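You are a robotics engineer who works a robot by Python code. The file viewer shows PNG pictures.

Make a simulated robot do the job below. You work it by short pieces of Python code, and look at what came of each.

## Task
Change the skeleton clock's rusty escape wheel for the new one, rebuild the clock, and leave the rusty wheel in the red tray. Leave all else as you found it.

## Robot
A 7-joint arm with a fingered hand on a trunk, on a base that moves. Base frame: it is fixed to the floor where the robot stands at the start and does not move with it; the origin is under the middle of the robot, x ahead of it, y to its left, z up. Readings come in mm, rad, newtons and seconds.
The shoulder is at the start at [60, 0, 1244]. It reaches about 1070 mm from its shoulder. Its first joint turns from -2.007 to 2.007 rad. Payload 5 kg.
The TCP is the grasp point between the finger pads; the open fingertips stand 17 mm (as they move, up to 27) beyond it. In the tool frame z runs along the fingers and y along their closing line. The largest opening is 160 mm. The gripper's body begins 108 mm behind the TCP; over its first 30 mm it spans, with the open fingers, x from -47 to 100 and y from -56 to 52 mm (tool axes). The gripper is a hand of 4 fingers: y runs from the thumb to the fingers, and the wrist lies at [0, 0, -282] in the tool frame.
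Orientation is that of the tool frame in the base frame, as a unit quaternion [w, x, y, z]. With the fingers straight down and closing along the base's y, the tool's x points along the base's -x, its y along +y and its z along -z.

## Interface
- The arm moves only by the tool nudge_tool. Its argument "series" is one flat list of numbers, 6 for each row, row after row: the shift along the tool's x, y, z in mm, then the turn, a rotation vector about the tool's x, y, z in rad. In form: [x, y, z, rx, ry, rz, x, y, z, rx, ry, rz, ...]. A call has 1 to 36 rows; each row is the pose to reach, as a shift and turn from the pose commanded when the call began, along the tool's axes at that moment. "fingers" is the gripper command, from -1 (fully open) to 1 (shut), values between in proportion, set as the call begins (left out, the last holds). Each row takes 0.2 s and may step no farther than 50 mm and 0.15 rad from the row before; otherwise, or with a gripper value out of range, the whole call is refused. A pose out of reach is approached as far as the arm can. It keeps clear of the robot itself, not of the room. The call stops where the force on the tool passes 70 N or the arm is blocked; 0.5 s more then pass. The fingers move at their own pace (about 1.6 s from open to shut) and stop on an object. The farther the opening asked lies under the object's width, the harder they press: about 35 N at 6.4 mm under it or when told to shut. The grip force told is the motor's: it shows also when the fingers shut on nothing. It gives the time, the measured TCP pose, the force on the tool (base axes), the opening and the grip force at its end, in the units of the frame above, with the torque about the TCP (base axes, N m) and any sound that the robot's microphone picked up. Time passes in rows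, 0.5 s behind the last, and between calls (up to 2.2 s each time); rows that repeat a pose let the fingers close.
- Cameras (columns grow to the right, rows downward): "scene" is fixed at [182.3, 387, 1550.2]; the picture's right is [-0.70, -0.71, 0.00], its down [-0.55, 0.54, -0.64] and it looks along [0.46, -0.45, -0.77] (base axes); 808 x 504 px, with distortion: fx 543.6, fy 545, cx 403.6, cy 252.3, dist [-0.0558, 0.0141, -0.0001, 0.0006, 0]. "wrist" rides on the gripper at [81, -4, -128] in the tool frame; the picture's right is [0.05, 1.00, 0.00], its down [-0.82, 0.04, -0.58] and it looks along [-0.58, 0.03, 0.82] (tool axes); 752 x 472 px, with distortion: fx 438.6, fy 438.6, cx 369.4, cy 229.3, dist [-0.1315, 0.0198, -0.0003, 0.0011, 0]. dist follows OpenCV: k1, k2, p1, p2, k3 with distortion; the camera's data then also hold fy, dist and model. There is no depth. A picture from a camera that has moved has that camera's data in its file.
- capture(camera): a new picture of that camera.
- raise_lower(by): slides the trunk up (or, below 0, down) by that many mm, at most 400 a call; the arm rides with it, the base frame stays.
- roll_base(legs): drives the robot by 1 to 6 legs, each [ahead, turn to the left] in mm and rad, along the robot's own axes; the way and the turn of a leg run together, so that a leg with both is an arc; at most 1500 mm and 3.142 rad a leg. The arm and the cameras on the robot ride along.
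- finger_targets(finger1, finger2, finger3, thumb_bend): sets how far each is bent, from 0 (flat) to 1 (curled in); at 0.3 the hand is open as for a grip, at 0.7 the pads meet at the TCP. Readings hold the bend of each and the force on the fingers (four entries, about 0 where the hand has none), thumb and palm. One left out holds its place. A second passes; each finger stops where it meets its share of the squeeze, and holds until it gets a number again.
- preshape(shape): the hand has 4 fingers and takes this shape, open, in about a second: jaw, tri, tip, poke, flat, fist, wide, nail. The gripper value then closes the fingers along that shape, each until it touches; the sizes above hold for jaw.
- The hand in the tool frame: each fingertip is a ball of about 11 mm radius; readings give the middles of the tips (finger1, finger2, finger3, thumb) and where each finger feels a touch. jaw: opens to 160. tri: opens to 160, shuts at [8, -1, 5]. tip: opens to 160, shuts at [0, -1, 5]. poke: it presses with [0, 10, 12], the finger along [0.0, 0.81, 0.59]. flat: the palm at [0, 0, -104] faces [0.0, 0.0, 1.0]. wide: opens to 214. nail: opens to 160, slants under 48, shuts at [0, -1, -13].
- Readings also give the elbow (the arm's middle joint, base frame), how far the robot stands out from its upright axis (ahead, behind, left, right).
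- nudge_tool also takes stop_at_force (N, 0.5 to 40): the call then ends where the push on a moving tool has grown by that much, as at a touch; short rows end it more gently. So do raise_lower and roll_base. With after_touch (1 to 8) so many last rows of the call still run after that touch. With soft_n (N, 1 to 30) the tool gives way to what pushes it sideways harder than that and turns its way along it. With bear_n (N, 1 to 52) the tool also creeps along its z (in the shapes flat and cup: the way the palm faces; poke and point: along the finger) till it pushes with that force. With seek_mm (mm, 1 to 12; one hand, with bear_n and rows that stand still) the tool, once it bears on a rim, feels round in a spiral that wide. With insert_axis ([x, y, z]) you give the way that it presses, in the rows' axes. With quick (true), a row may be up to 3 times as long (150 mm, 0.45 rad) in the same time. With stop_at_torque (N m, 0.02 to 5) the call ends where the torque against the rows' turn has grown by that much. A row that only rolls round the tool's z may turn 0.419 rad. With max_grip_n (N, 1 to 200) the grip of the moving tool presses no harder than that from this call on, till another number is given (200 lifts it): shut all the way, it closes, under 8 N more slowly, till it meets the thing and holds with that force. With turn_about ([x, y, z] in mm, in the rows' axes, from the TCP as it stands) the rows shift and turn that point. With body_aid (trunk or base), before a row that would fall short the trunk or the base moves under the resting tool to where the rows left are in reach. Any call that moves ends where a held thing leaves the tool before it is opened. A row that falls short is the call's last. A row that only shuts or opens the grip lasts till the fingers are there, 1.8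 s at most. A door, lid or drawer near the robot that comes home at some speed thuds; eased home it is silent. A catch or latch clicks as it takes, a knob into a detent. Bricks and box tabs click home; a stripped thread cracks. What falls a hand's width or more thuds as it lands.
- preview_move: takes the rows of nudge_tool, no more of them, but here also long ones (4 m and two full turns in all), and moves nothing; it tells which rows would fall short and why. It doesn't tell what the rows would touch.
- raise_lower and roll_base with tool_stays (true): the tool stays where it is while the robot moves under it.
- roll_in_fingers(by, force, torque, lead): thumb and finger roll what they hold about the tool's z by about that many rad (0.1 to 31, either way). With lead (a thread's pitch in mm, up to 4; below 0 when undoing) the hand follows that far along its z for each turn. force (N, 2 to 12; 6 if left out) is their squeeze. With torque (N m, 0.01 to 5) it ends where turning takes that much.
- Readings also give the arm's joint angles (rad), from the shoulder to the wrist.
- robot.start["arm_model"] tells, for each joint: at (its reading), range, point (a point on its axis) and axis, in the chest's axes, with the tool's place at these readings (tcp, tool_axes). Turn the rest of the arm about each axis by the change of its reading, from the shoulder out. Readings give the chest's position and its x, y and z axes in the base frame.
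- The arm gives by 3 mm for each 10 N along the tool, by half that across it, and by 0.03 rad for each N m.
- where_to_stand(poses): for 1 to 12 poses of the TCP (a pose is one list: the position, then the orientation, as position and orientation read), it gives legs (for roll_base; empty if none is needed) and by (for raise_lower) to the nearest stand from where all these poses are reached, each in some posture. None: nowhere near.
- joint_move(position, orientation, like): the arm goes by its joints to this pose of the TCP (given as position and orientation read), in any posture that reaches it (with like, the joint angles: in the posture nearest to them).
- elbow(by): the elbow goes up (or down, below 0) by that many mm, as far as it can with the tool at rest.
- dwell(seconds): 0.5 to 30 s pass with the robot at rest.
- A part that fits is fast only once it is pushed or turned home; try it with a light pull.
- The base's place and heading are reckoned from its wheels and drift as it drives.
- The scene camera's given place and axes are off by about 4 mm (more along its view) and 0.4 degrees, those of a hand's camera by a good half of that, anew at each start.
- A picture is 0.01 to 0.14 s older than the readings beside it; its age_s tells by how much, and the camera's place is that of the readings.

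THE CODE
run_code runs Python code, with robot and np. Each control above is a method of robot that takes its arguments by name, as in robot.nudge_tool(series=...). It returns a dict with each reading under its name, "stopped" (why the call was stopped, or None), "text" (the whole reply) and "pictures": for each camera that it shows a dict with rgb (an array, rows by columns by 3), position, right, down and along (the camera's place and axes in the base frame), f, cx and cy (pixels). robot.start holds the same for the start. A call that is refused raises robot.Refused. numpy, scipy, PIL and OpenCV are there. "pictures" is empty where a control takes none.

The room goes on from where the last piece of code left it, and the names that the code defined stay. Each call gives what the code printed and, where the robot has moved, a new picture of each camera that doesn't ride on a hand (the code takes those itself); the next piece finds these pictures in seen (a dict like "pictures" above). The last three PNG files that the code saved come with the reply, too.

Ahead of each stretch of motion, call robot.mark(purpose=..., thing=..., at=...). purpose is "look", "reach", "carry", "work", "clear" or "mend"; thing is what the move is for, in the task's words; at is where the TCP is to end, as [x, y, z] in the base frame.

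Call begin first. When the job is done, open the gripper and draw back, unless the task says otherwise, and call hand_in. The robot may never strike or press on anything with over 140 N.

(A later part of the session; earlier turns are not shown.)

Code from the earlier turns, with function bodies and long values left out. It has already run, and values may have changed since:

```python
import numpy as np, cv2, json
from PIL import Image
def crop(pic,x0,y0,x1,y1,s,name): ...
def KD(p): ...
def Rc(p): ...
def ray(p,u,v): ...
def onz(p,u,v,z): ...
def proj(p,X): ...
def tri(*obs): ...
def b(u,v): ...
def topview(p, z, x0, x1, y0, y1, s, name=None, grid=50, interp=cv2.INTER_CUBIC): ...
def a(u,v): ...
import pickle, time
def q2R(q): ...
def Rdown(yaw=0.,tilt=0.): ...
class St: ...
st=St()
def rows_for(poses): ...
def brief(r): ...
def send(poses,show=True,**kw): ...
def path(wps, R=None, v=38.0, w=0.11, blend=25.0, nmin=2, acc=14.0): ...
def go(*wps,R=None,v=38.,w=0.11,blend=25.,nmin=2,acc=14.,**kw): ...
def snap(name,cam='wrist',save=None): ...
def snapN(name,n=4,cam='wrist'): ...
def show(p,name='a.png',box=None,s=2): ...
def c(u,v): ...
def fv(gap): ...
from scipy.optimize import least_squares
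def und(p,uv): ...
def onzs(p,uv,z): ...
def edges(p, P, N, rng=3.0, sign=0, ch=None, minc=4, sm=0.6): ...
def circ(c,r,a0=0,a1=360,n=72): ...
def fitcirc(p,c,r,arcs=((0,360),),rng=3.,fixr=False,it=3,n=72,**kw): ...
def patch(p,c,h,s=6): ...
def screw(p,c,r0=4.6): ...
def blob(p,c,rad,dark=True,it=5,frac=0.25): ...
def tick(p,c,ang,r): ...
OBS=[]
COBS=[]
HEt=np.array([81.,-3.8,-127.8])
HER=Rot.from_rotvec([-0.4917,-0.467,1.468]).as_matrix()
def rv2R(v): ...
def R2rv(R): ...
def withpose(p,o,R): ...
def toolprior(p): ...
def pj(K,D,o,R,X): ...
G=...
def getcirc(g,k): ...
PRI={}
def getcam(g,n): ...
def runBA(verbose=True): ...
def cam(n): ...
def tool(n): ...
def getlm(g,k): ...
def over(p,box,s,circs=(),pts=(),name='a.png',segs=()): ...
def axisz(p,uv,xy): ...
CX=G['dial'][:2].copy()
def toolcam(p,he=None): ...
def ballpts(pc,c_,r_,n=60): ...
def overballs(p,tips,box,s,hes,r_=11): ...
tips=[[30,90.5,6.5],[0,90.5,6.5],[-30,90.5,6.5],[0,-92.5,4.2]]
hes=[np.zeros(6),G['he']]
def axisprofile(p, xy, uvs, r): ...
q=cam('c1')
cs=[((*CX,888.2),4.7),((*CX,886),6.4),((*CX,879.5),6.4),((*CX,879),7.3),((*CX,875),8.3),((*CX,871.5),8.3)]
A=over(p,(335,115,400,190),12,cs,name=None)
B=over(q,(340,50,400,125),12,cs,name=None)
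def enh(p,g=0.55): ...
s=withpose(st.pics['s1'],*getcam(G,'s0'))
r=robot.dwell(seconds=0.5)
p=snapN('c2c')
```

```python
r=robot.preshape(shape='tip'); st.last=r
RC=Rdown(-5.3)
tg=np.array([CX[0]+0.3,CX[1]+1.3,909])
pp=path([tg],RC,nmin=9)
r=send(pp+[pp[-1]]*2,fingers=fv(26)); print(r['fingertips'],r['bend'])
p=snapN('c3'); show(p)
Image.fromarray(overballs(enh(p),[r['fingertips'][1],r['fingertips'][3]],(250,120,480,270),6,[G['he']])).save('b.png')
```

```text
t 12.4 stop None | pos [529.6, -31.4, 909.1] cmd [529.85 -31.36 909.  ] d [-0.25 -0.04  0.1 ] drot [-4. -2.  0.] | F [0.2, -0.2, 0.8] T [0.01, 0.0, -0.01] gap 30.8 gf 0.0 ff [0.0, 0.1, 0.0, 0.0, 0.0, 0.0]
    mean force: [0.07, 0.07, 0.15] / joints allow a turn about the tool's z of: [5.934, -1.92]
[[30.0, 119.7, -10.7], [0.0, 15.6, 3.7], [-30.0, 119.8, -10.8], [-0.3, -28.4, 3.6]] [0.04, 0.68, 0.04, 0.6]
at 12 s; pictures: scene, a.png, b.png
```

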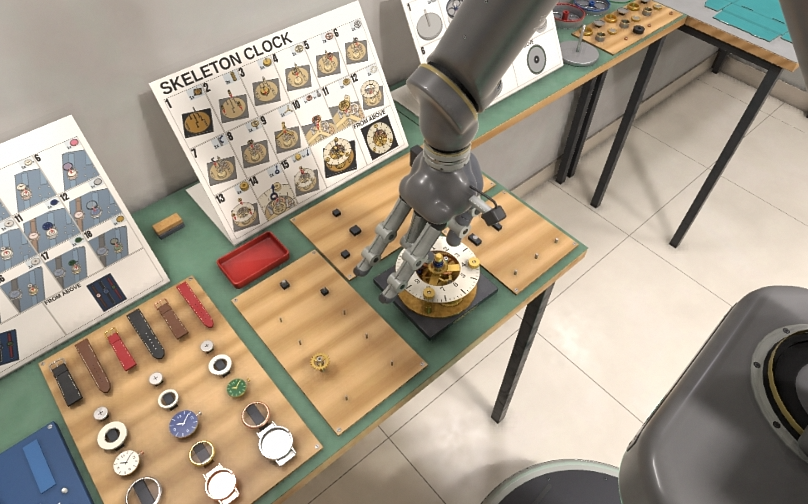

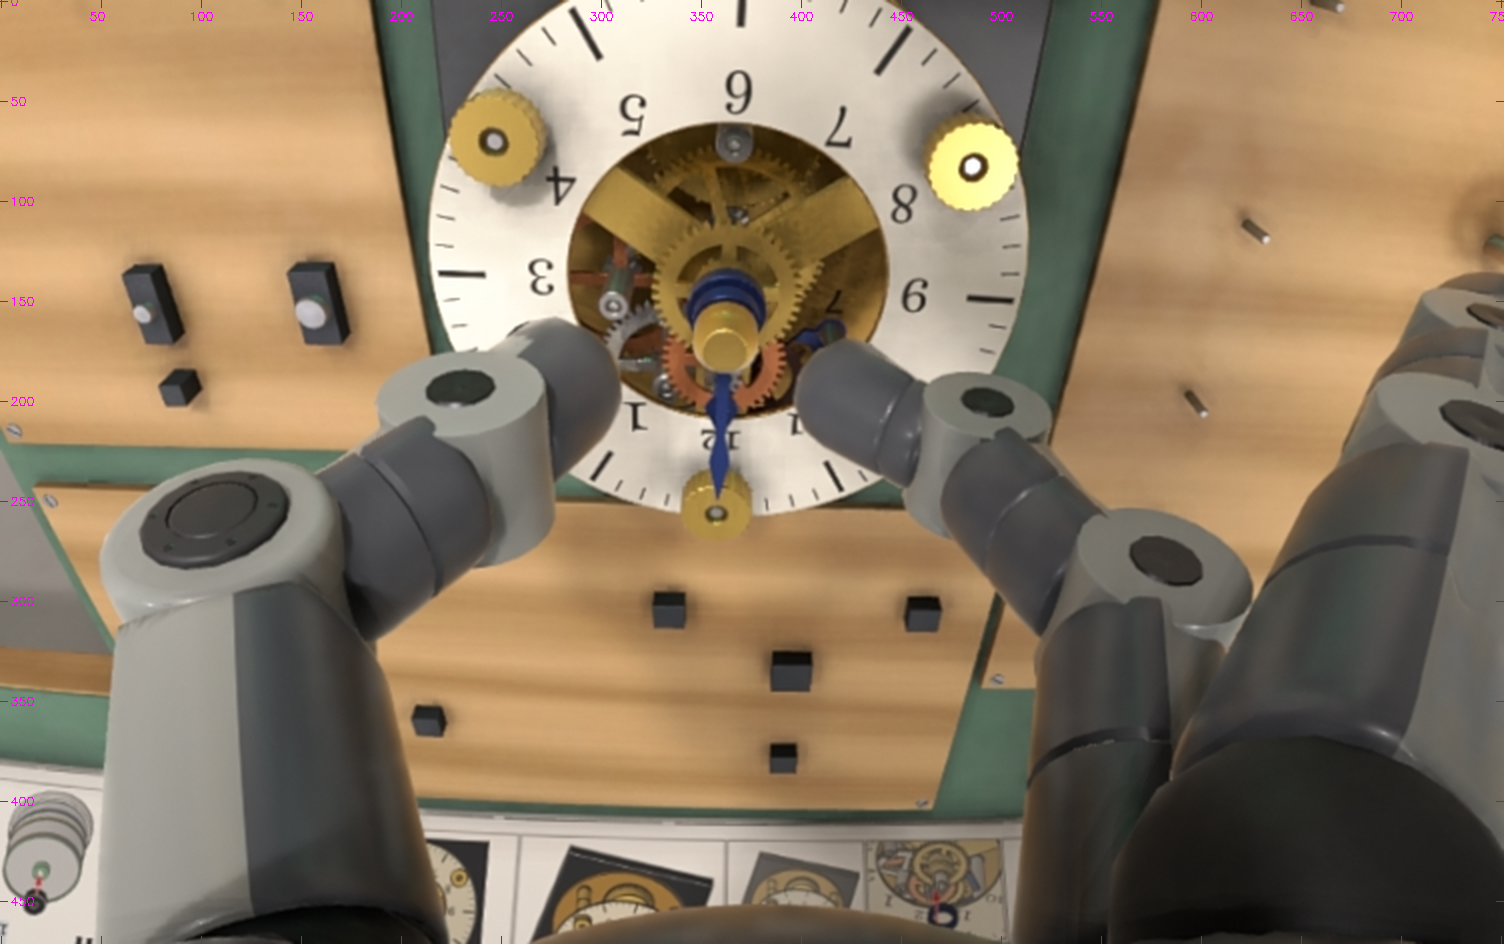

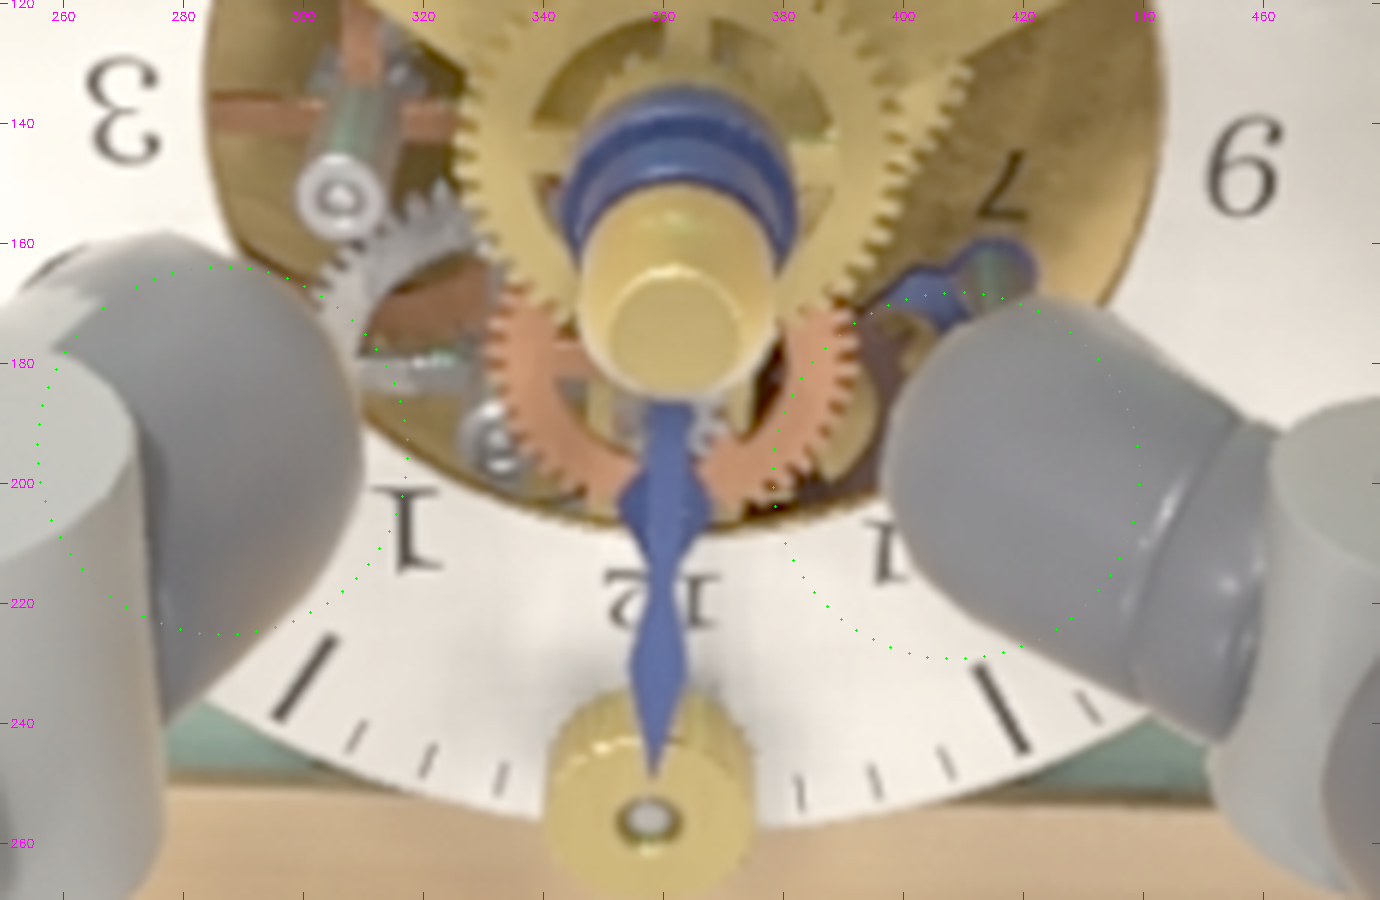

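```python
def cam0(n):
    PRI[n]=toolprior(st.pics[n]); G.setdefault('T'+n,np.zeros(6)); return cam(n)
def inimg(p,X,m=6):
    Xc=(np.array(X)-p['position'])@Rc(p)
    if Xc[2]<20 or abs(Xc[0]/Xc[2])>1.05 or abs(Xc[1]/Xc[2])>0.7: return False
    u,v=proj(p,X); return m<u<p['rgb'].shape[1]-m and m<v<p['rgb'].shape[0]-m
def solvepose(n,ob,cob):
    p=st.pics[n]; K,D=KD(p); UN=[und(p,E) for k,E,s in cob]
    def f(x,det=False):
        g=dict(G); g['T'+n]=x; o,R=getcam(g,n); res=[]; d={}
        for k,uv,s in ob:
            e=pj(K,D,o,R,getlm(G,k))[0]-uv; d[k]=e; e=e/s; res.append(e/np.sqrt(np.sqrt(1+(e@e)/3)))
        for (k,E,s),U in zip(cob,UN):
            cc,rr=getcirc(G,k); dd=U@R.T; t=(cc[2]-o[2])/dd[:,2]; X=o+dd*t[:,None]
            e=(np.linalg.norm(X[:,:2]-cc[:2],axis=1)-rr)/t*K[0,0]; d[k]=np.array([e.mean(),e.std()]); e=e/s; res.append(e/np.sqrt(np.sqrt(1+e*e/3)))
        res.append(x/np.array([.6,.6,.6,1.7,1.7,1.7]))
        return d if det else np.concatenate(res)
    s=least_squares(f,G['T'+n],method='lm'); G['T'+n]=s.x; return f(s.x,True),np.sqrt(np.diag(np.linalg.inv(s.jac.T@s.jac)))
def greyish(p,X,rad=4):
    P,v,ok=patch(p,X,rad,1.5); sat=(v[:,0]-v[:,2])/(v.sum(1)+1); return float(np.mean((sat<0.03)&(v.mean(1)<165)))
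def detect(n,feats):
    p=cam(n); ob=[];cob=[]
    for k in feats:
        if k=='dial':
            d=G['dial']
            for kk,sg in (('dial_i',1),('dial_o',-1)):
                cc,rr=getcirc(G,kk)
                try:
                    c_,r_,E,q=fitcirc(p,cc,rr,rng=4,sign=sg,n=72,minc=12)
                    if len(E)>10: cob.append((kk,E,0.5))
                except Exception as e: pass
            for h in [1,2,3,5,6,7,9,10,11]:
                X=getlm(G,'t%d'%h)
                if inimg(p,X,15) and greyish(p,X,7)<0.2:
                    uv=tick(p,d[:3],d[3]-np.radians(30*h),d[6])
                    if uv is not None: ob.append(('t%d'%h,uv,0.25))
            continue
        X=getlm(G,k)
        if not inimg(p,X): continue
        if k[0]=='s':
            if greyish(p,X,7)>0.3: continue
            uv=screw(p,X)
        elif k[0]=='n': uv=blob(p,X,2.4,dark=False)
        else: uv=blob(p,X,PINR.get(k,2.5),dark=False)
        if uv is not None and np.linalg.norm(uv-proj(p,X))<6: ob.append((k,uv,0.3))
    return ob,cob
PINR={'pH':5,'pM':3}
SCR=['sRFR','sRFL','sRBR','sRBL','sBFR','sBBL','sBBR','sBFL','sLBR','sLFR','sLFL']
def locate(n,feats,keep=True,extra=(),quiet=False):
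    global OBS,COBS
    cam0(n)
    for it in range(2):
        ob,cob=detect(n,feats); ob+=list(extra); d,sd=solvepose(n,ob,cob)
    bad=[k for k,uv,s in ob if np.linalg.norm(d[k])>1.1]; ob=[o for o in ob if o[0] not in bad]; d,sd=solvepose(n,ob,cob)
    if keep:
        OBS=[o for o in OBS if o[0]!=n]+[(n,*o) for o in ob]; COBS=[o for o in COBS if o[0]!=n]+[(n,*o) for o in cob]
    t,R=tool(n); c_=st.pics[n]['cmd']
    if not quiet: print(n,'tool',t,'-cmd',t-c_[0],'rot',1000*R2rv(R@c_[1].T),'sd',sd[:3],'| used',{k:round(float(np.linalg.norm(v)),1) for k,v in d.items()},'bad',bad)
    return cam(n)
F1=['dial','n12','n4','n8','pH','pM']+SCR
locate('c3',F1); locate('c2c',F1,keep=False); locate('c1',F1,keep=False);
```

```text
c3 tool [529.51 -31.1  909.53] -cmd [-0.34  0.26  0.53] rot [-4.94 -0.22  2.27] sd [0.05 0.04 0.08] | used {'t1': 0.2, 't3': 0.4, 't7': 0.5, 't9': 0.0, 't11': 0.2, 'n12': 0.1, 'n4': 0.1, 'n8': 0.0, 'pH': 0.1, 'pM': 0.1, 'sRBR': 0.1, 'sBFR': 0.0, 'sBBL': 0.5, 'sLBR': 0.2, 'dial_i': 0.2, 'dial_o': 0.2} bad []
c2c tool [527.66 -32.33 919.06] -cmd [-0.34 -0.33  1.06] rot [-4.54 -1.03  1.65] sd [0.06 0.05 0.08] | used {'t3': 0.2, 't7': 0.0, 't9': 0.4, 't10': 0.2, 'n12': 0.1, 'n4': 0.2, 'n8': 0.1, 'pH': 0.0, 'pM': 0.1, 'sRBR': 0.0, 'sBFR': 0.1, 'sLBR': 0.2, 'dial_i': 0.2, 'dial_o': 0.2} bad []
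c1 tool [544.13 -34.2  965.71] -cmd [-0.87  0.8   0.71] rot [-4.15 -3.83  1.93] sd [0.09 0.08 0.1 ] | used {'t1': 0.2, 't2': 0.1, 't3': 0.1, 't9': 0.3, 't10': 0.0, 't11': 0.2, 'n12': 0.2, 'n4': 0.1, 'n8': 0.1, 'pH': 0.1, 'pM': 0.1, 'sRBR': 0.0, 'sRBL': 0.1, 'sBFR': 0.1, 'sBBL': 0.1, 'sBFL': 0.1, 'sLBR': 0.2, 'dial_i': 0.2, 'dial_o': 0.1} bad []
at 12 s; pictures: none, as the robot has not moved
```

```python
def hold(n=1,**kw): return send([(st.p,st.R)]*n,**kw)
def tips(r=None):
    r=r or st.last; return r['fingertips'][1],r['fingertips'][3]
r=go([530.0,-31.9,888.8],nmin=4); print(tips())
p=snapN('c4'); p=locate('c4',F1)
A=overballs(enh(p),tips(),(250,130,480,260),6,[G['he']])
t,R=tool('c4'); print('cap in tool',R.T@(np.r_[CX,885]-t))
Image.fromarray(A).save('a.png')
```

```text
t 13.7 stop None | pos [529.4, -32.3, 886.9] cmd [530.  -31.9 888.8] d [-0.6 -0.4 -1.9] drot [-4. -2.  0.] | F [-0.7, 0.0, 0.6] T [-0.01, -0.04, -0.01] gap 27.4 gf 0.1 ff [0.1, 0.1, 0.1, 0.0, 0.0, 0.1]
    joints allow a turn about the tool's z of: [5.934, -2.094]
([-0.4, 23.5, 5.6], [0.9, -24.5, 3.4])
c4 tool [530.12 -31.57 888.7 ] -cmd [ 0.12  0.33 -0.1 ] rot [-4.63 -0.8   2.57] sd [0.04 0.04 0.07] | used {'t3': 0.3, 't5': 0.2, 't7': 0.6, 't9': 0.2, 't11': 0.2, 'n12': 0.3, 'n4': 0.1, 'n8': 0.1, 'pH': 0.1, 'pM': 0.3, 'sBFR': 0.2, 'sBBL': 0.7, 'sLBR': 0.4, 'dial_i': 0.2, 'dial_o': 0.2} bad ['t1']
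cap in tool [ 0.47 -1.12  3.71]
at 14 s; pictures: scene, a.png
```

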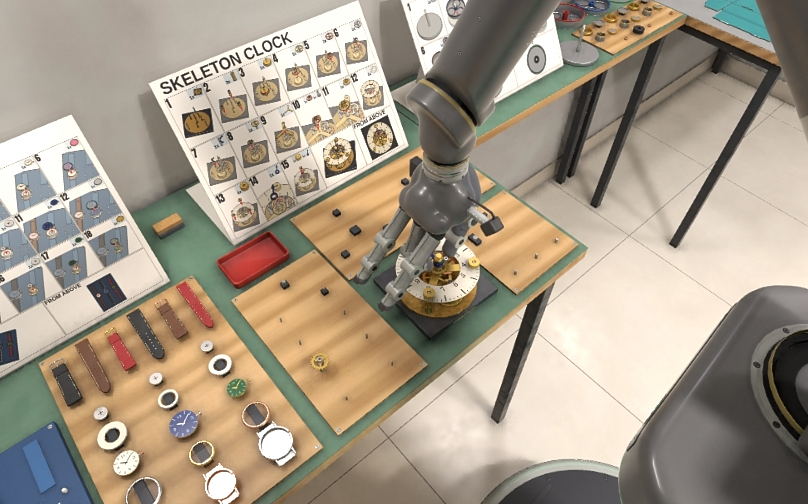

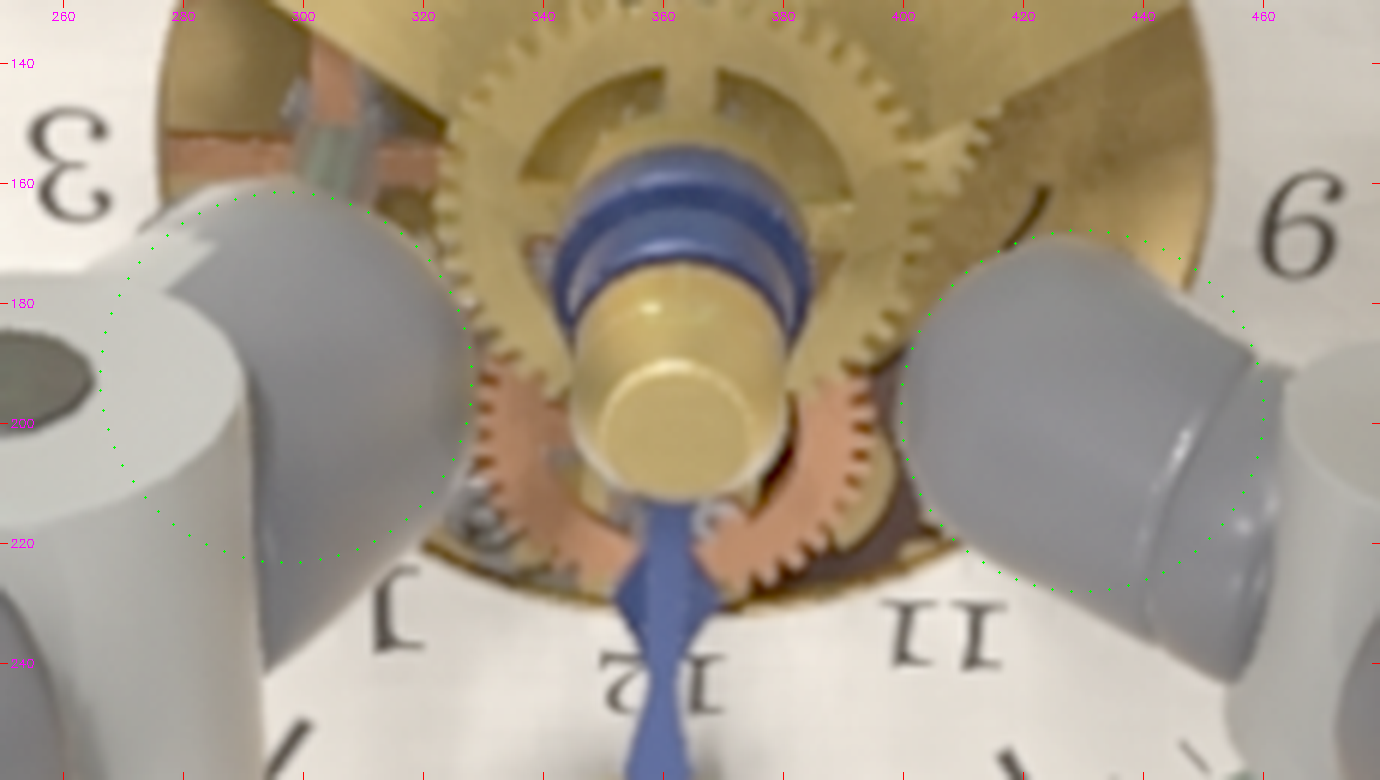

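```python
r=hold(1,fingers=1,max_grip_n=12); print(tips()); print(r['text'])
p=snapN('c5'); p=locate('c5',F1)
Image.fromarray(overballs(enh(p),tips(),(250,130,480,260),6,[G['he']])).save('a.png')
```

```text
t 15.4 stop None | pos [530.5, -31.8, 888.2] cmd [530.  -31.9 888.8] d [ 0.5  0.1 -0.6] drot [-4. -2.  0.] | F [-1.4, -0.4, 0.5] T [0.02, -0.02, 0.05] gap 11.4 gf 11.8 ff [0.0, 9.5, 0.1, 0.1, 9.1, 0.0]
    mean force: [0.31, -0.01, -0.04] / touch: [-, [-0.2, 5.8, 5.3], -, [0.8, -6.6, 0.9]] / joints allow a turn about the tool's z of: [5.934, -2.094]
([0.3, 12.8, 4.6], [-0.3, -16.2, 3.2])
t: 15.4
position: [530.5, -31.8, 888.2]
orientation: [0.001, 0.046, 0.999, -0.002]
force: [-1.4, -0.4, 0.5]
mean force: [0.31, -0.01, -0.04]
wrist_torque: [0.02, -0.02, 0.05]
finger_gap: 11.4
grasp_force: 11.8
shape: tip
bend: [0.11, 0.69, 0.11, 0.67]
finger forces: [0.0, 9.5, 0.1, 0.1, 9.1, 0.0]
fingertips: [[29.8, 111.4, -4.4], [0.3, 12.8, 4.6], [-30.0, 114.0, -6.1], [-0.3, -16.2, 3.2]]
touch: [-, [-0.2, 5.8, 5.3], -, [0.8, -6.6, 0.9]]
joint angles: [0.124, 0.7, 0.068, 2.04, -0.237, 0.468, -1.56]
elbow: [337.6, -35.2, 1511.1]
joints allow a turn about the tool's z of: [5.934, -2.094]
trunk travel left (down, up): [-853.0, 137.0]
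robot x, y, heading: [-3.9, -0.0, -0.003]
stands out: [582.0, 302.0, 345.0, 345.0]
chest position: [0.9, -0.6, 1243.1]
chest axes: [[1.0, 0.0, -0.0002], [0.0, 1.0, -0.0001], [0.0002, 0.0001, 1.0]]
c5 tool [529.34 -31.67 887.78] -cmd [-0.66  0.23 -1.02] rot [-4.15 -1.67  2.52] sd [0.04 0.04 0.07] | used {'t3': 0.2, 't5': 0.1, 't9': 0.3, 't11': 0.2, 'n12': 0.4, 'n4': 0.1, 'n8': 0.1, 'pH': 0.1, 'pM': 0.1, 'sBFR': 0.2, 'dial_i': 0.3, 'dial_o': 0.2} bad ['t7']
at 15 s; pictures: scene, a.png
```

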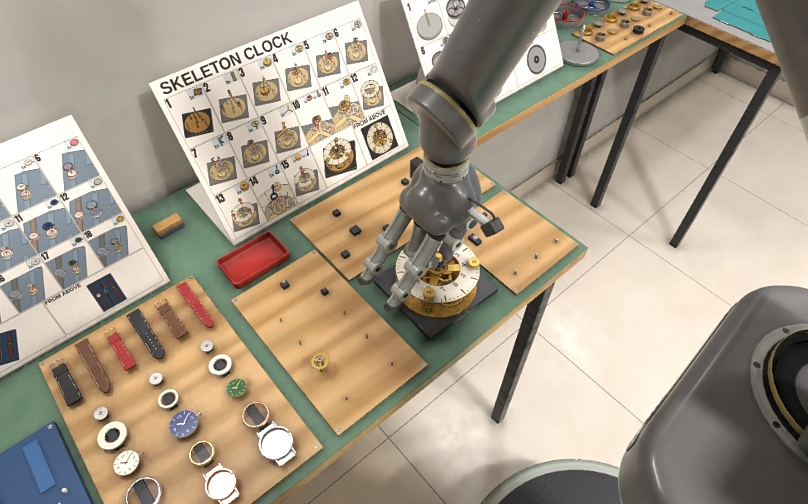

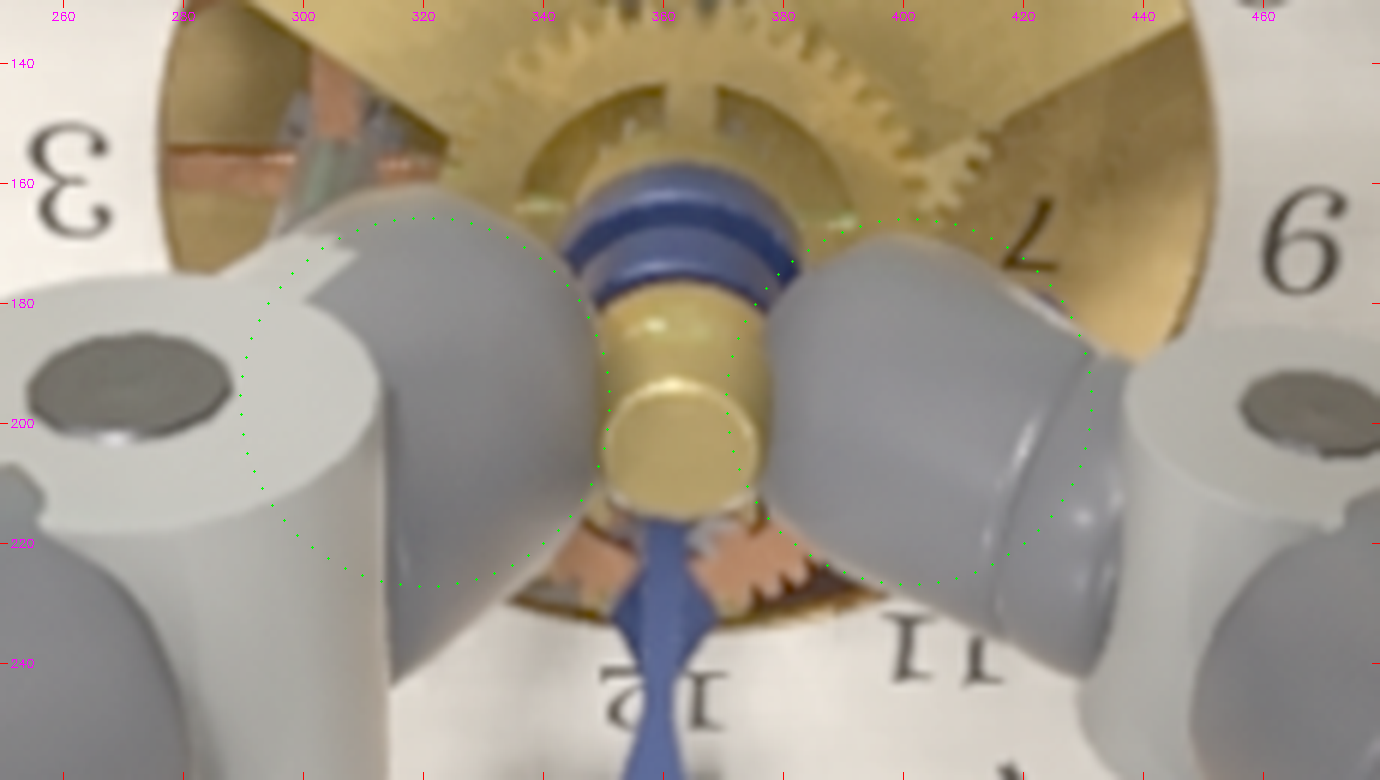

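```python
robot.mark(purpose='work',thing="the clock's centre cap (pull off)",at=[530,-32,905])
def vline(dz,step): 
    n=int(np.ceil(abs(dz)/step)); return [(st.p+np.array([0,0,dz*(k+1)/n]),st.R) for k in range(n)]
r=send(vline(3,1.0))
p=snapN('c6',2); p=locate('c6',F1,keep=False); show(enh(p),'a.png',(280,120,450,260),7)
```

```text
t 16.5 stop None | pos [528.8, -31.7, 891.9] cmd [530.  -31.9 891.8] d [-1.2  0.2  0.1] drot [-4. -2.  0.] | F [0.1, -0.2, 0.6] T [-0.01, -0.04, -0.01] gap 10.8 gf 12.5 ff [0.0, 9.6, 0.1, 0.0, 9.4, 0.1]
    touch: [-, [0.2, 6.2, 4.5], -, [-0.1, -7.7, 2.6]] / joints allow a turn about the tool's z of: [5.934, -2.094] / heard: pop
c6 tool [529.26 -31.45 891.78] -cmd [-0.74  0.45 -0.02] rot [-4.59 -1.92  2.  ] sd [0.04 0.04 0.07] | used {'t3': 0.2, 't5': 0.1, 't7': 0.8, 't9': 0.2, 't11': 0.2, 'n12': 0.5, 'n4': 0.0, 'n8': 0.1, 'pH': 0.1, 'pM': 0.1, 'sBFR': 0.1, 'sBBL': 0.5, 'dial_i': 0.3, 'dial_o': 0.2} bad []
at 16 s; pictures: scene, a.png
```

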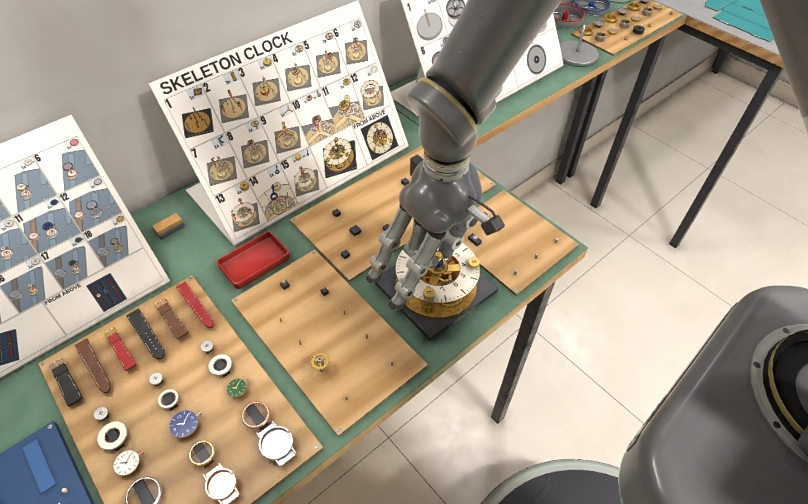

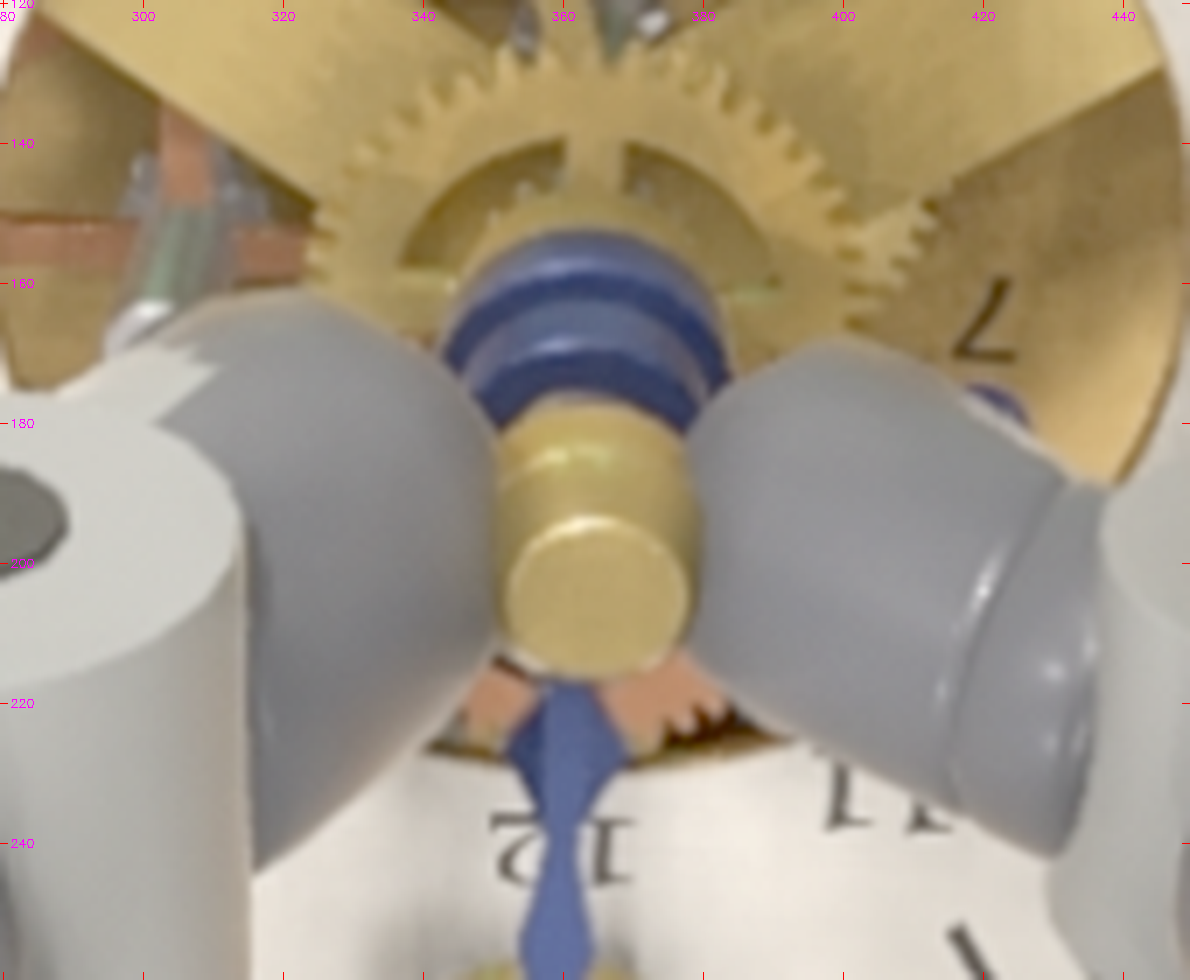

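```python
robot.mark(purpose='carry',thing="the clock's centre cap",at=[480,120,825])
r=go([530,-31.9,912],[508,20,915],blend=12,v=25)
p=snapN('c7'); p=locate('c7',F1); show(p,'a.png')
u,v=proj(p,np.r_[CX,878]); show(enh(p,.7),'b.png',(int(u-60),int(v-60),int(u+60),int(v+60)),8)
```

```text
t 17.9 stop None | pos [508.9, 21.7, 912.9] cmd [508.  20. 915.] d [ 0.9  1.7 -2.1] drot [0. 2. 0.] | F [0.5, 0.0, 0.0] T [0.01, 0.05, 0.0] gap 10.8 gf 11.9 ff [0.0, 9.7, 0.0, 0.1, 9.4, 0.0]
    touch: [-, [0.0, 5.9, 4.6], -, [-0.3, -6.8, 2.2]] / joints allow a turn about the tool's z of: [5.934, -2.094]
c7 tool [508.69  22.19 914.42] -cmd [ 0.69  2.19 -0.58] rot [-1.41  2.4   2.29] sd [0.06 0.06 0.13] | used {'t3': 0.3, 't5': 0.2, 't6': 0.1, 't7': 0.2, 't10': 0.3, 'n4': 0.2, 'n8': 0.1, 'pH': 0.2, 'pM': 0.3, 'sBFL': 0.2, 'sLBR': 0.2, 'dial_i': 0.2, 'dial_o': 0.2} bad ['t11']
at 18 s; pictures: scene, a.png, b.png
```

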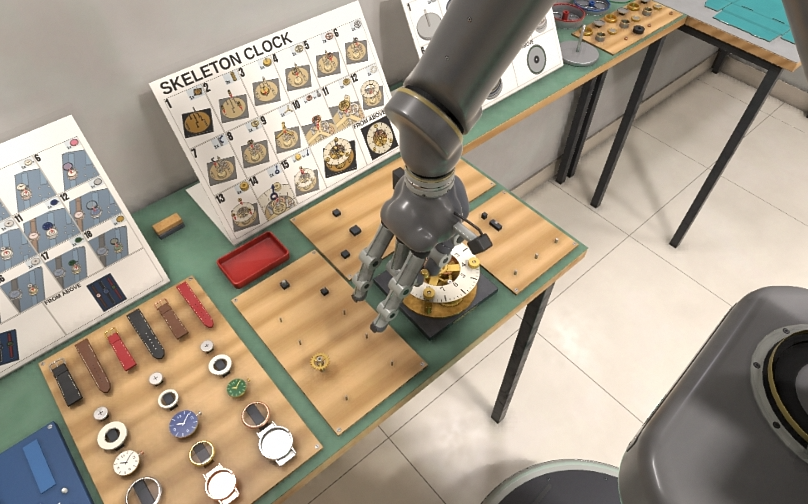

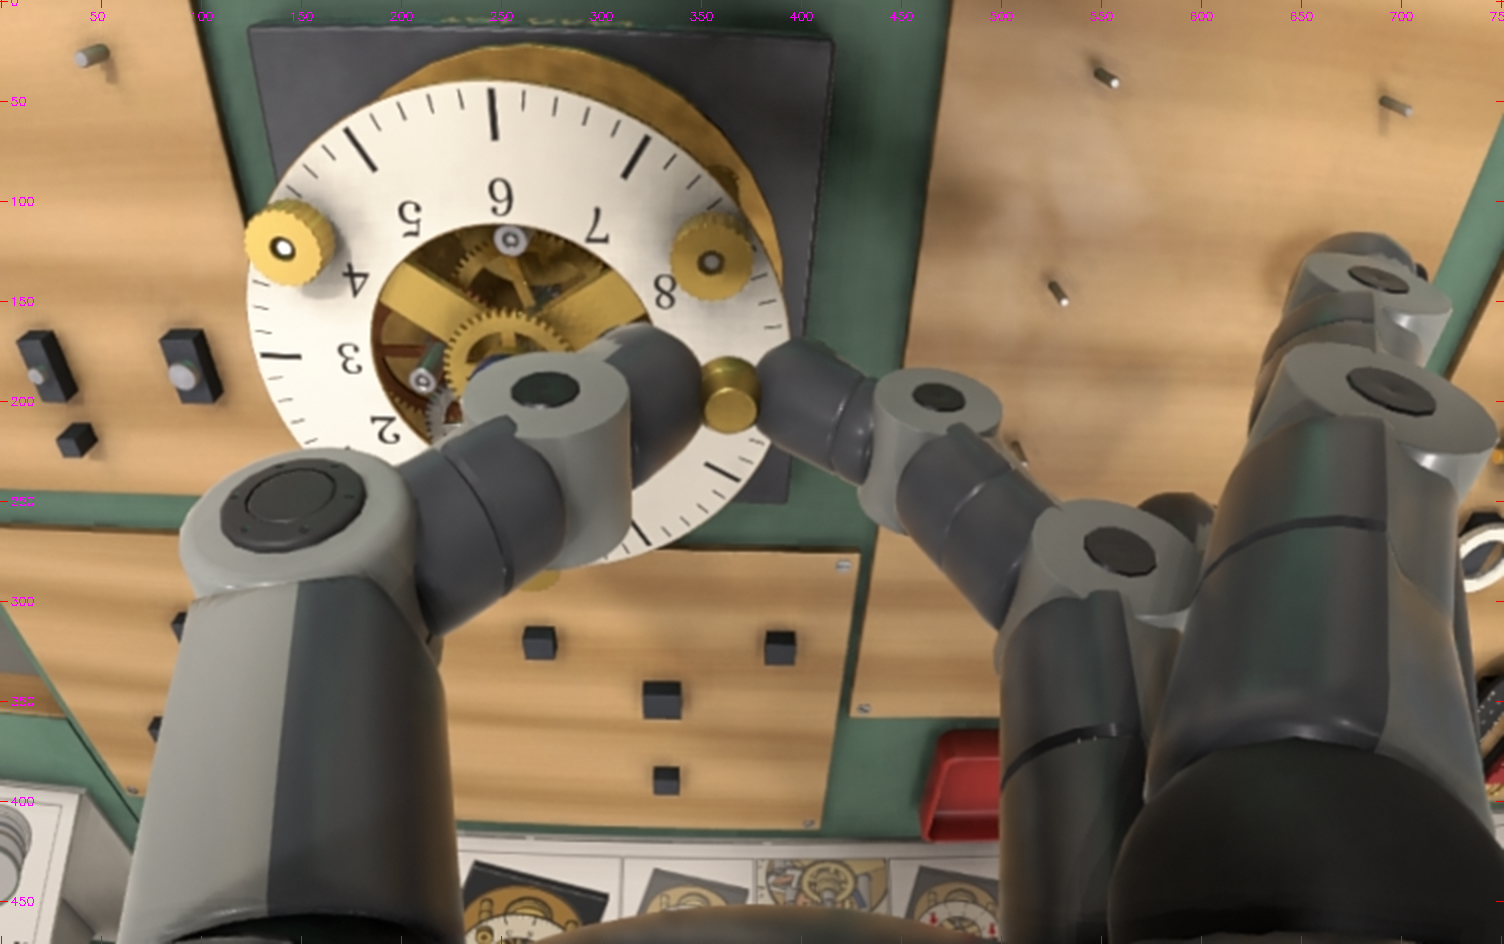

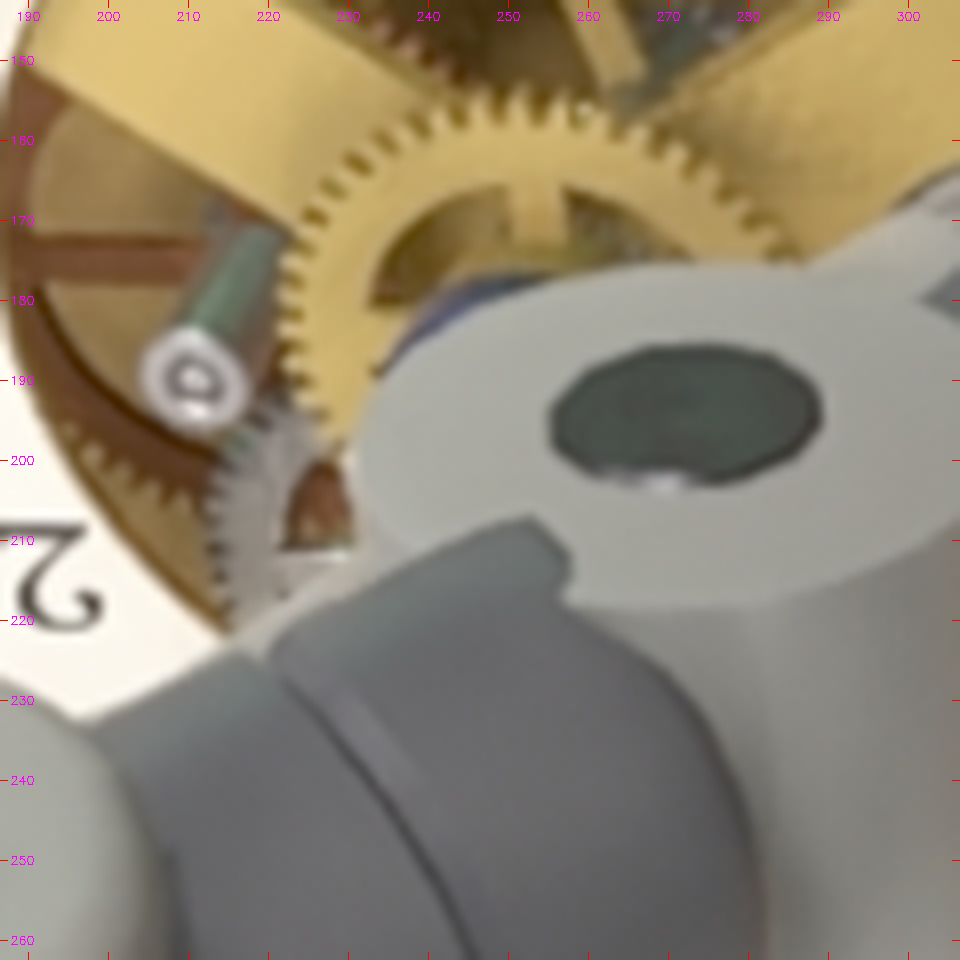

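```python
def tile(items,name,s=10,h=16,cols=4,g=0.8):
    T=[]
    for n,uv in items:
        p=st.pics[n] if isinstance(n,str) else n; u,v=int(round(uv[0])),int(round(uv[1])); I=show(enh(p,g),None,(u-h,v-h,u+h,v+h),s).copy(); cv2.putText(I,n if isinstance(n,str) else '',(5,I.shape[0]-14),0,0.5,(0,0,255),1); T.append(I)
    while len(T)%cols: T.append(np.zeros_like(T[0]))
    Image.fromarray(np.vstack([np.hstack(T[i:i+cols]) for i in range(0,len(T),cols)])).save(name)
tile([('c7',(552,39)),('c7',(528,146)),('c7',(697,53)),('c7',(46,27)),('c3',(627,116)),('c2b',(618,119)),('c1',(595,69)),('c3',(598,201)),('c2b',(588,202)),('c1',(571,148)),('c1',(550,210)),('c2b',(655,16))],'a.png',11)
```

```text
at 18 s; pictures: a.png
```

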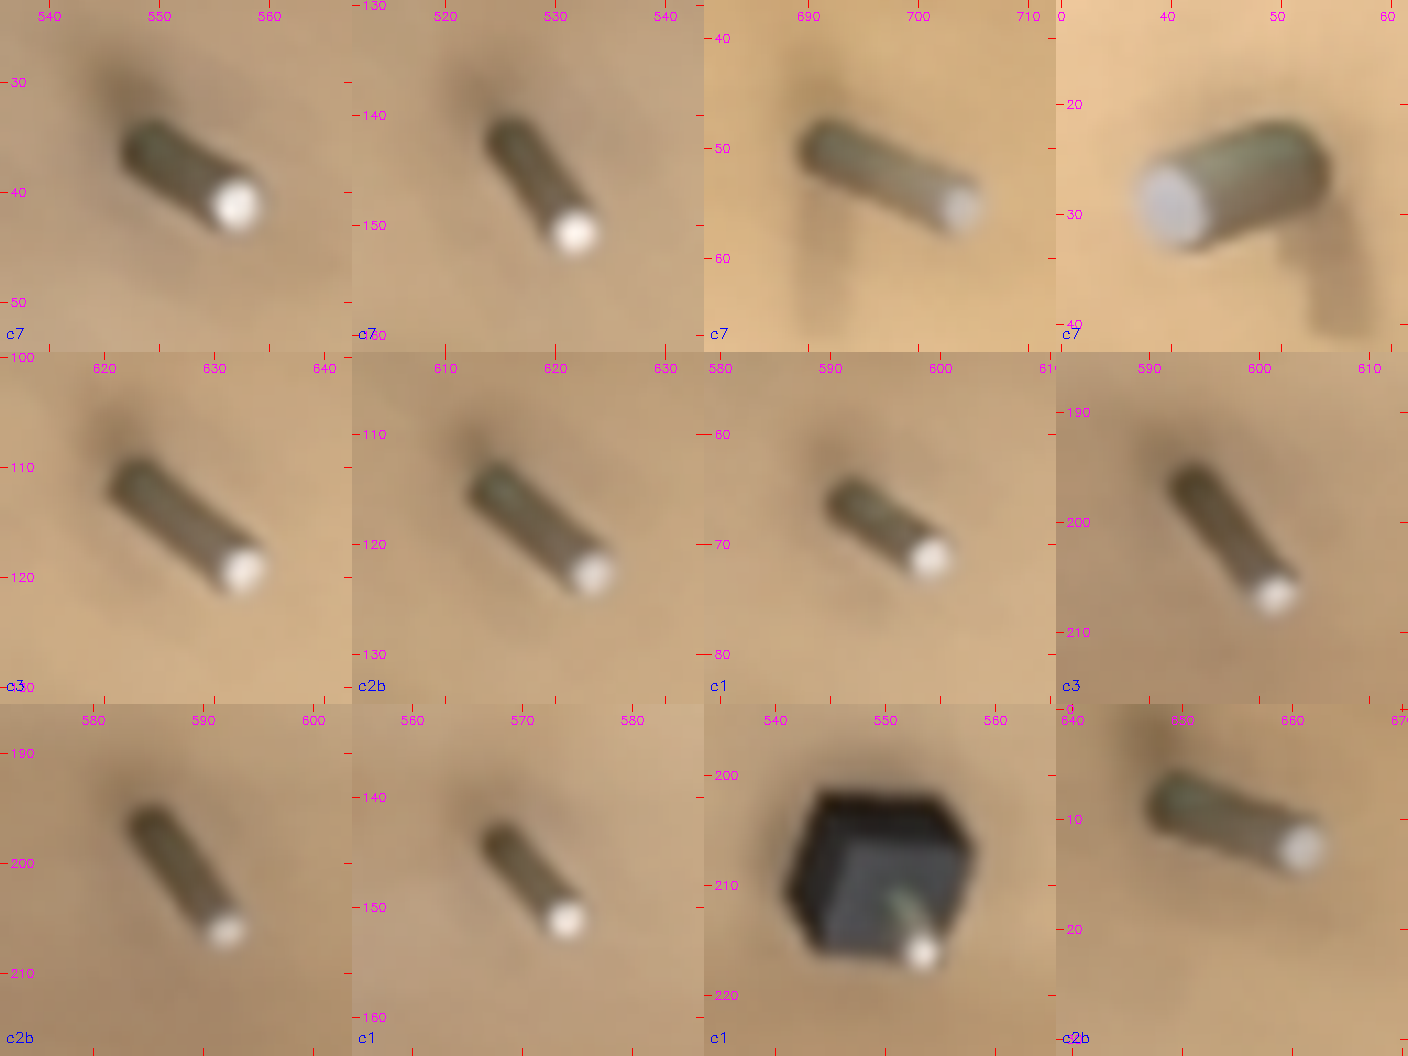

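```python
newo=[('c7','pD',(556.9,41.2)),('c2b','pD',(660.9,12.7)),('c7','pE',(531.8,150.7)),('c3','pE',(632.6,119.5)),('c2b','pE',(626.4,122.8)),('c1','pE',(599.0,71.2)),
('c3','pF',(601.4,206.6)),('c2b','pF',(592,206.2)),('c1','pF',(574,151.2)),('c1','pG',(553.3,216.3)),('c7','pC',(704,55.5)),('c7','pR3',(39.7,29.3))]
for n,k,uv in newo: OBS.append((n,k,np.array(uv),0.25))
def toolprior(p):
    rd=p['read']; R1=q2R(rd['orientation']); p1=np.array(rd['position']); R2=Rc(p)@HER.T; p2=np.array(p['position'])-R2@HEt
    R=R1@rv2R(0.5*R2rv(R1.T@R2)); t=(p1+p2)/2
    if np.linalg.norm(t-p['cmd'][0])<3.2: t=0.6*t+0.4*p['cmd'][0]
    return t,R
t0=time.time(); runBA(['he','dial','nut','zs','LpD','LpE','LpF','LpR3','LpH','LpM']); print(time.time()-t0)
CX=G['dial'][:2].copy()
for n,uv in [('c7',(549.5,36.3)),('c7',(525.9,142.8)),('c7',(691.6,50.3)),('c7',(50,26)),('c3',(622.9,111.9)),('c3',(594,197))]:
    print(n,onz(cam(n),*uv,G['zs'][0]-0.3))
for n in ['w0','card','c1','c2b','c3','c4','c5','c7']: t,R=tool(n); print(n,t-st.pics[n]['cmd'][0],1000*R2rv(R@st.pics[n]['cmd'][1].T))
```

```text
he [ 1.29  0.86 -4.12 -1.94 -2.92 -1.54] +- [1.7  1.8  1.65 0.9  0.96 1.75]
dial [529.38 -32.76 858.    -0.09  36.28  67.58  60.5 ] +- [1.74 1.8  1.84 0.   0.1  0.18 0.17]
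nut [867.94] +- [1.85]
zs [805.51] +- [1.93]
LpR3 [ 453.24 -150.57  815.05] +- [1.76 1.85 1.9 ]
LpH [ 550.55 -156.8   816.3 ] +- [1.78 1.84 1.91]
LpM [ 547.19 -211.67  816.19] +- [1.8  1.86 1.9 ]
LpD [475.55 120.56 816.91] +- [1.71 1.9  2.11]
LpE [537.03 116.32 817.75] +- [1.74 1.87 2.03]
LpF [595.39 113.11 816.71] +- [1.96 2.01 2.39]
cost 102.2096813071007 1084 big {('c2b', 'pE'): [-2.68, -0.12]}
40.88182330131531
c7 [475.48 120.84 805.21]
c7 [537.69 116.72 805.21]
c7 [481.06 206.74 805.21]
c7 [ 453.48 -150.94  805.21]
c3 [537.43 116.79 805.21]
c3 [595.35 113.1  805.21]
w0 [-0.24 -0.13 -0.19] [-0.5  -0.22  0.24]
card [-1.4   0.22 -0.85] [-2.77  3.79  1.1 ]
c1 [-1.01  0.36  0.67] [-3.28 -4.17  1.11]
c2b [-0.39 -0.7   0.89] [-4.51 -1.52  0.66]
c3 [-0.38 -0.15  0.45] [-4.44 -0.65  1.49]
c4 [ 0.13 -0.07 -0.18] [-4.32 -1.09  1.68]
c5 [-0.63 -0.17 -1.1 ] [-3.99 -1.41  1.73]
c7 [ 0.69  1.72 -0.71] [-0.93  2.01  1.39]
at 18 s; pictures: none, as the robot has not moved
```

```python
OBS=[o for o in OBS if not(o[0]=='c2b' and o[1]=='pE')]+[('c2b','pE',np.array([623.7,122.8]),0.25)]
G['LpE']=np.array([537.4,116.6,817.2]); G['LpF']=np.array([595.4,113.1,817.2]); G['LpD']=np.array([475.5,120.8,817.2]); G['LpC']=np.array([481.1,206.7,817.2])
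G['LpG']=onz(cam('c1'),553.3,216.3,821); print(G['LpG'])
def intool(n,X): t,R=tool(n); return R.T@(np.array(X,float)-t)
out=[]
for n in ['c4','c5','c6','c7']:
    pc=toolcam(st.pics[n]); ref='c4' if n=='c4' else 'c5'
    top=intool(ref,np.r_[CX,888.7]); bot=intool(ref,np.r_[CX,880.4])
    cb,rb,E,q=fitcirc(pc,bot,6.5,arcs=((-40,40),),rng=3,fixr=True,n=200,ch=(1,0,-1),sign=-1 if n!='c7' else 0)
    ct,rt,E,q2=fitcirc(pc,top,4.6,arcs=((-80,80),),rng=3,n=100,sign=1,fixr=True)
    print(n,'pred',top,bot,'fit',ct,q2,cb,q)
    out.append(over(enh(pc,.8),(340,165,390,225),7,[(ct,4.6),(cb,6.5)],name=None))
Image.fromarray(np.hstack(out)).save('a.png')
```

```text
[648.92 108.34 821.  ]
c4 pred [ 0.68 -0.86 -0.07] [ 0.69 -0.83  8.23] fit [-0.31 -1.29 -0.07] (31, 36, 0.108) [ 0.63 -0.9   8.23] (44, 44, 0.042)
c5 pred [-0.07 -0.7  -1.  ] [-0.06 -0.67  7.3 ] fit [-1.01 -1.2  -1.  ] (28, 34, 0.102) [-0.18 -0.77  7.3 ] (44, 44, 0.026)
c6 pred [-0.07 -0.7  -1.  ] [-0.06 -0.67  7.3 ] fit [-1.09  0.32 -1.  ] (23, 26, 0.138) [-0.34 -0.55  7.3 ] (44, 44, 0.061)
c7 pred [-0.07 -0.7  -1.  ] [-0.06 -0.67  7.3 ] fit [-0.83  0.83 -1.  ] (16, 16, 0.104) [-0.9  -0.65  7.3 ] (44, 44, 0.059)
at 18 s; pictures: a.png
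```

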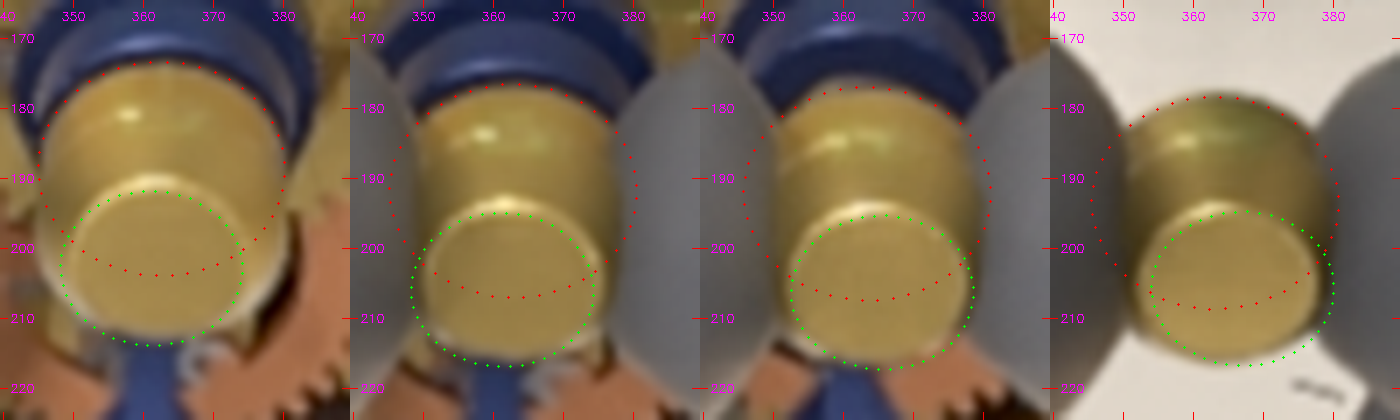

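```python
pc=toolcam(st.pics['c7'])
def onx(pc,u,v,x): o,d=ray(pc,u,v); return o+d*(x-o[0])/d[0]
for nm,uv,x in [('thumb distal',(272,194),13),('thumb distal edge',(231,200),13),('thumb mid',(146,249),15),('thumb mid edge',(90,275),14),('thumb mid low',(160,224),14),('f distal',(469,198),11),('f distal edge',(500,205),11),('f mid',(560,275),12),('f mid edge',(603,290),12),('spare distal',(689,139),41),('spare mid',(695,195),42)]:
    print(nm,onx(pc,*uv,x))
tile([('c3',(160,152)),('c3',(77,153)),('c3',(90,193)),('c7',(95,184)),('c7',(24,184)),('c7',(38,220)),('c3',(395,335)),('c3',(334,305)),('c3',(461,306)),('c3',(391,379)),('c3',(214,360)),('c1',(162,234))],'a.png',7,24)
```

```text
thumb distal [ 13.   -28.66 -18.26]
thumb distal edge [ 13.   -40.17 -22.56]
thumb mid [ 15.   -54.52 -49.71]
thumb mid edge [ 14.   -64.95 -59.16]
thumb mid low [ 14.   -55.87 -37.56]
f distal [ 11.    33.06 -12.19]
f distal edge [ 11.    42.48 -15.57]
f mid [ 12.    49.66 -49.87]
f mid edge [ 12.    59.28 -55.19]
spare distal [ 41.    90.77 -23.05]
spare mid [ 42.    68.26 -57.96]
at 18 s; pictures: a.png
```

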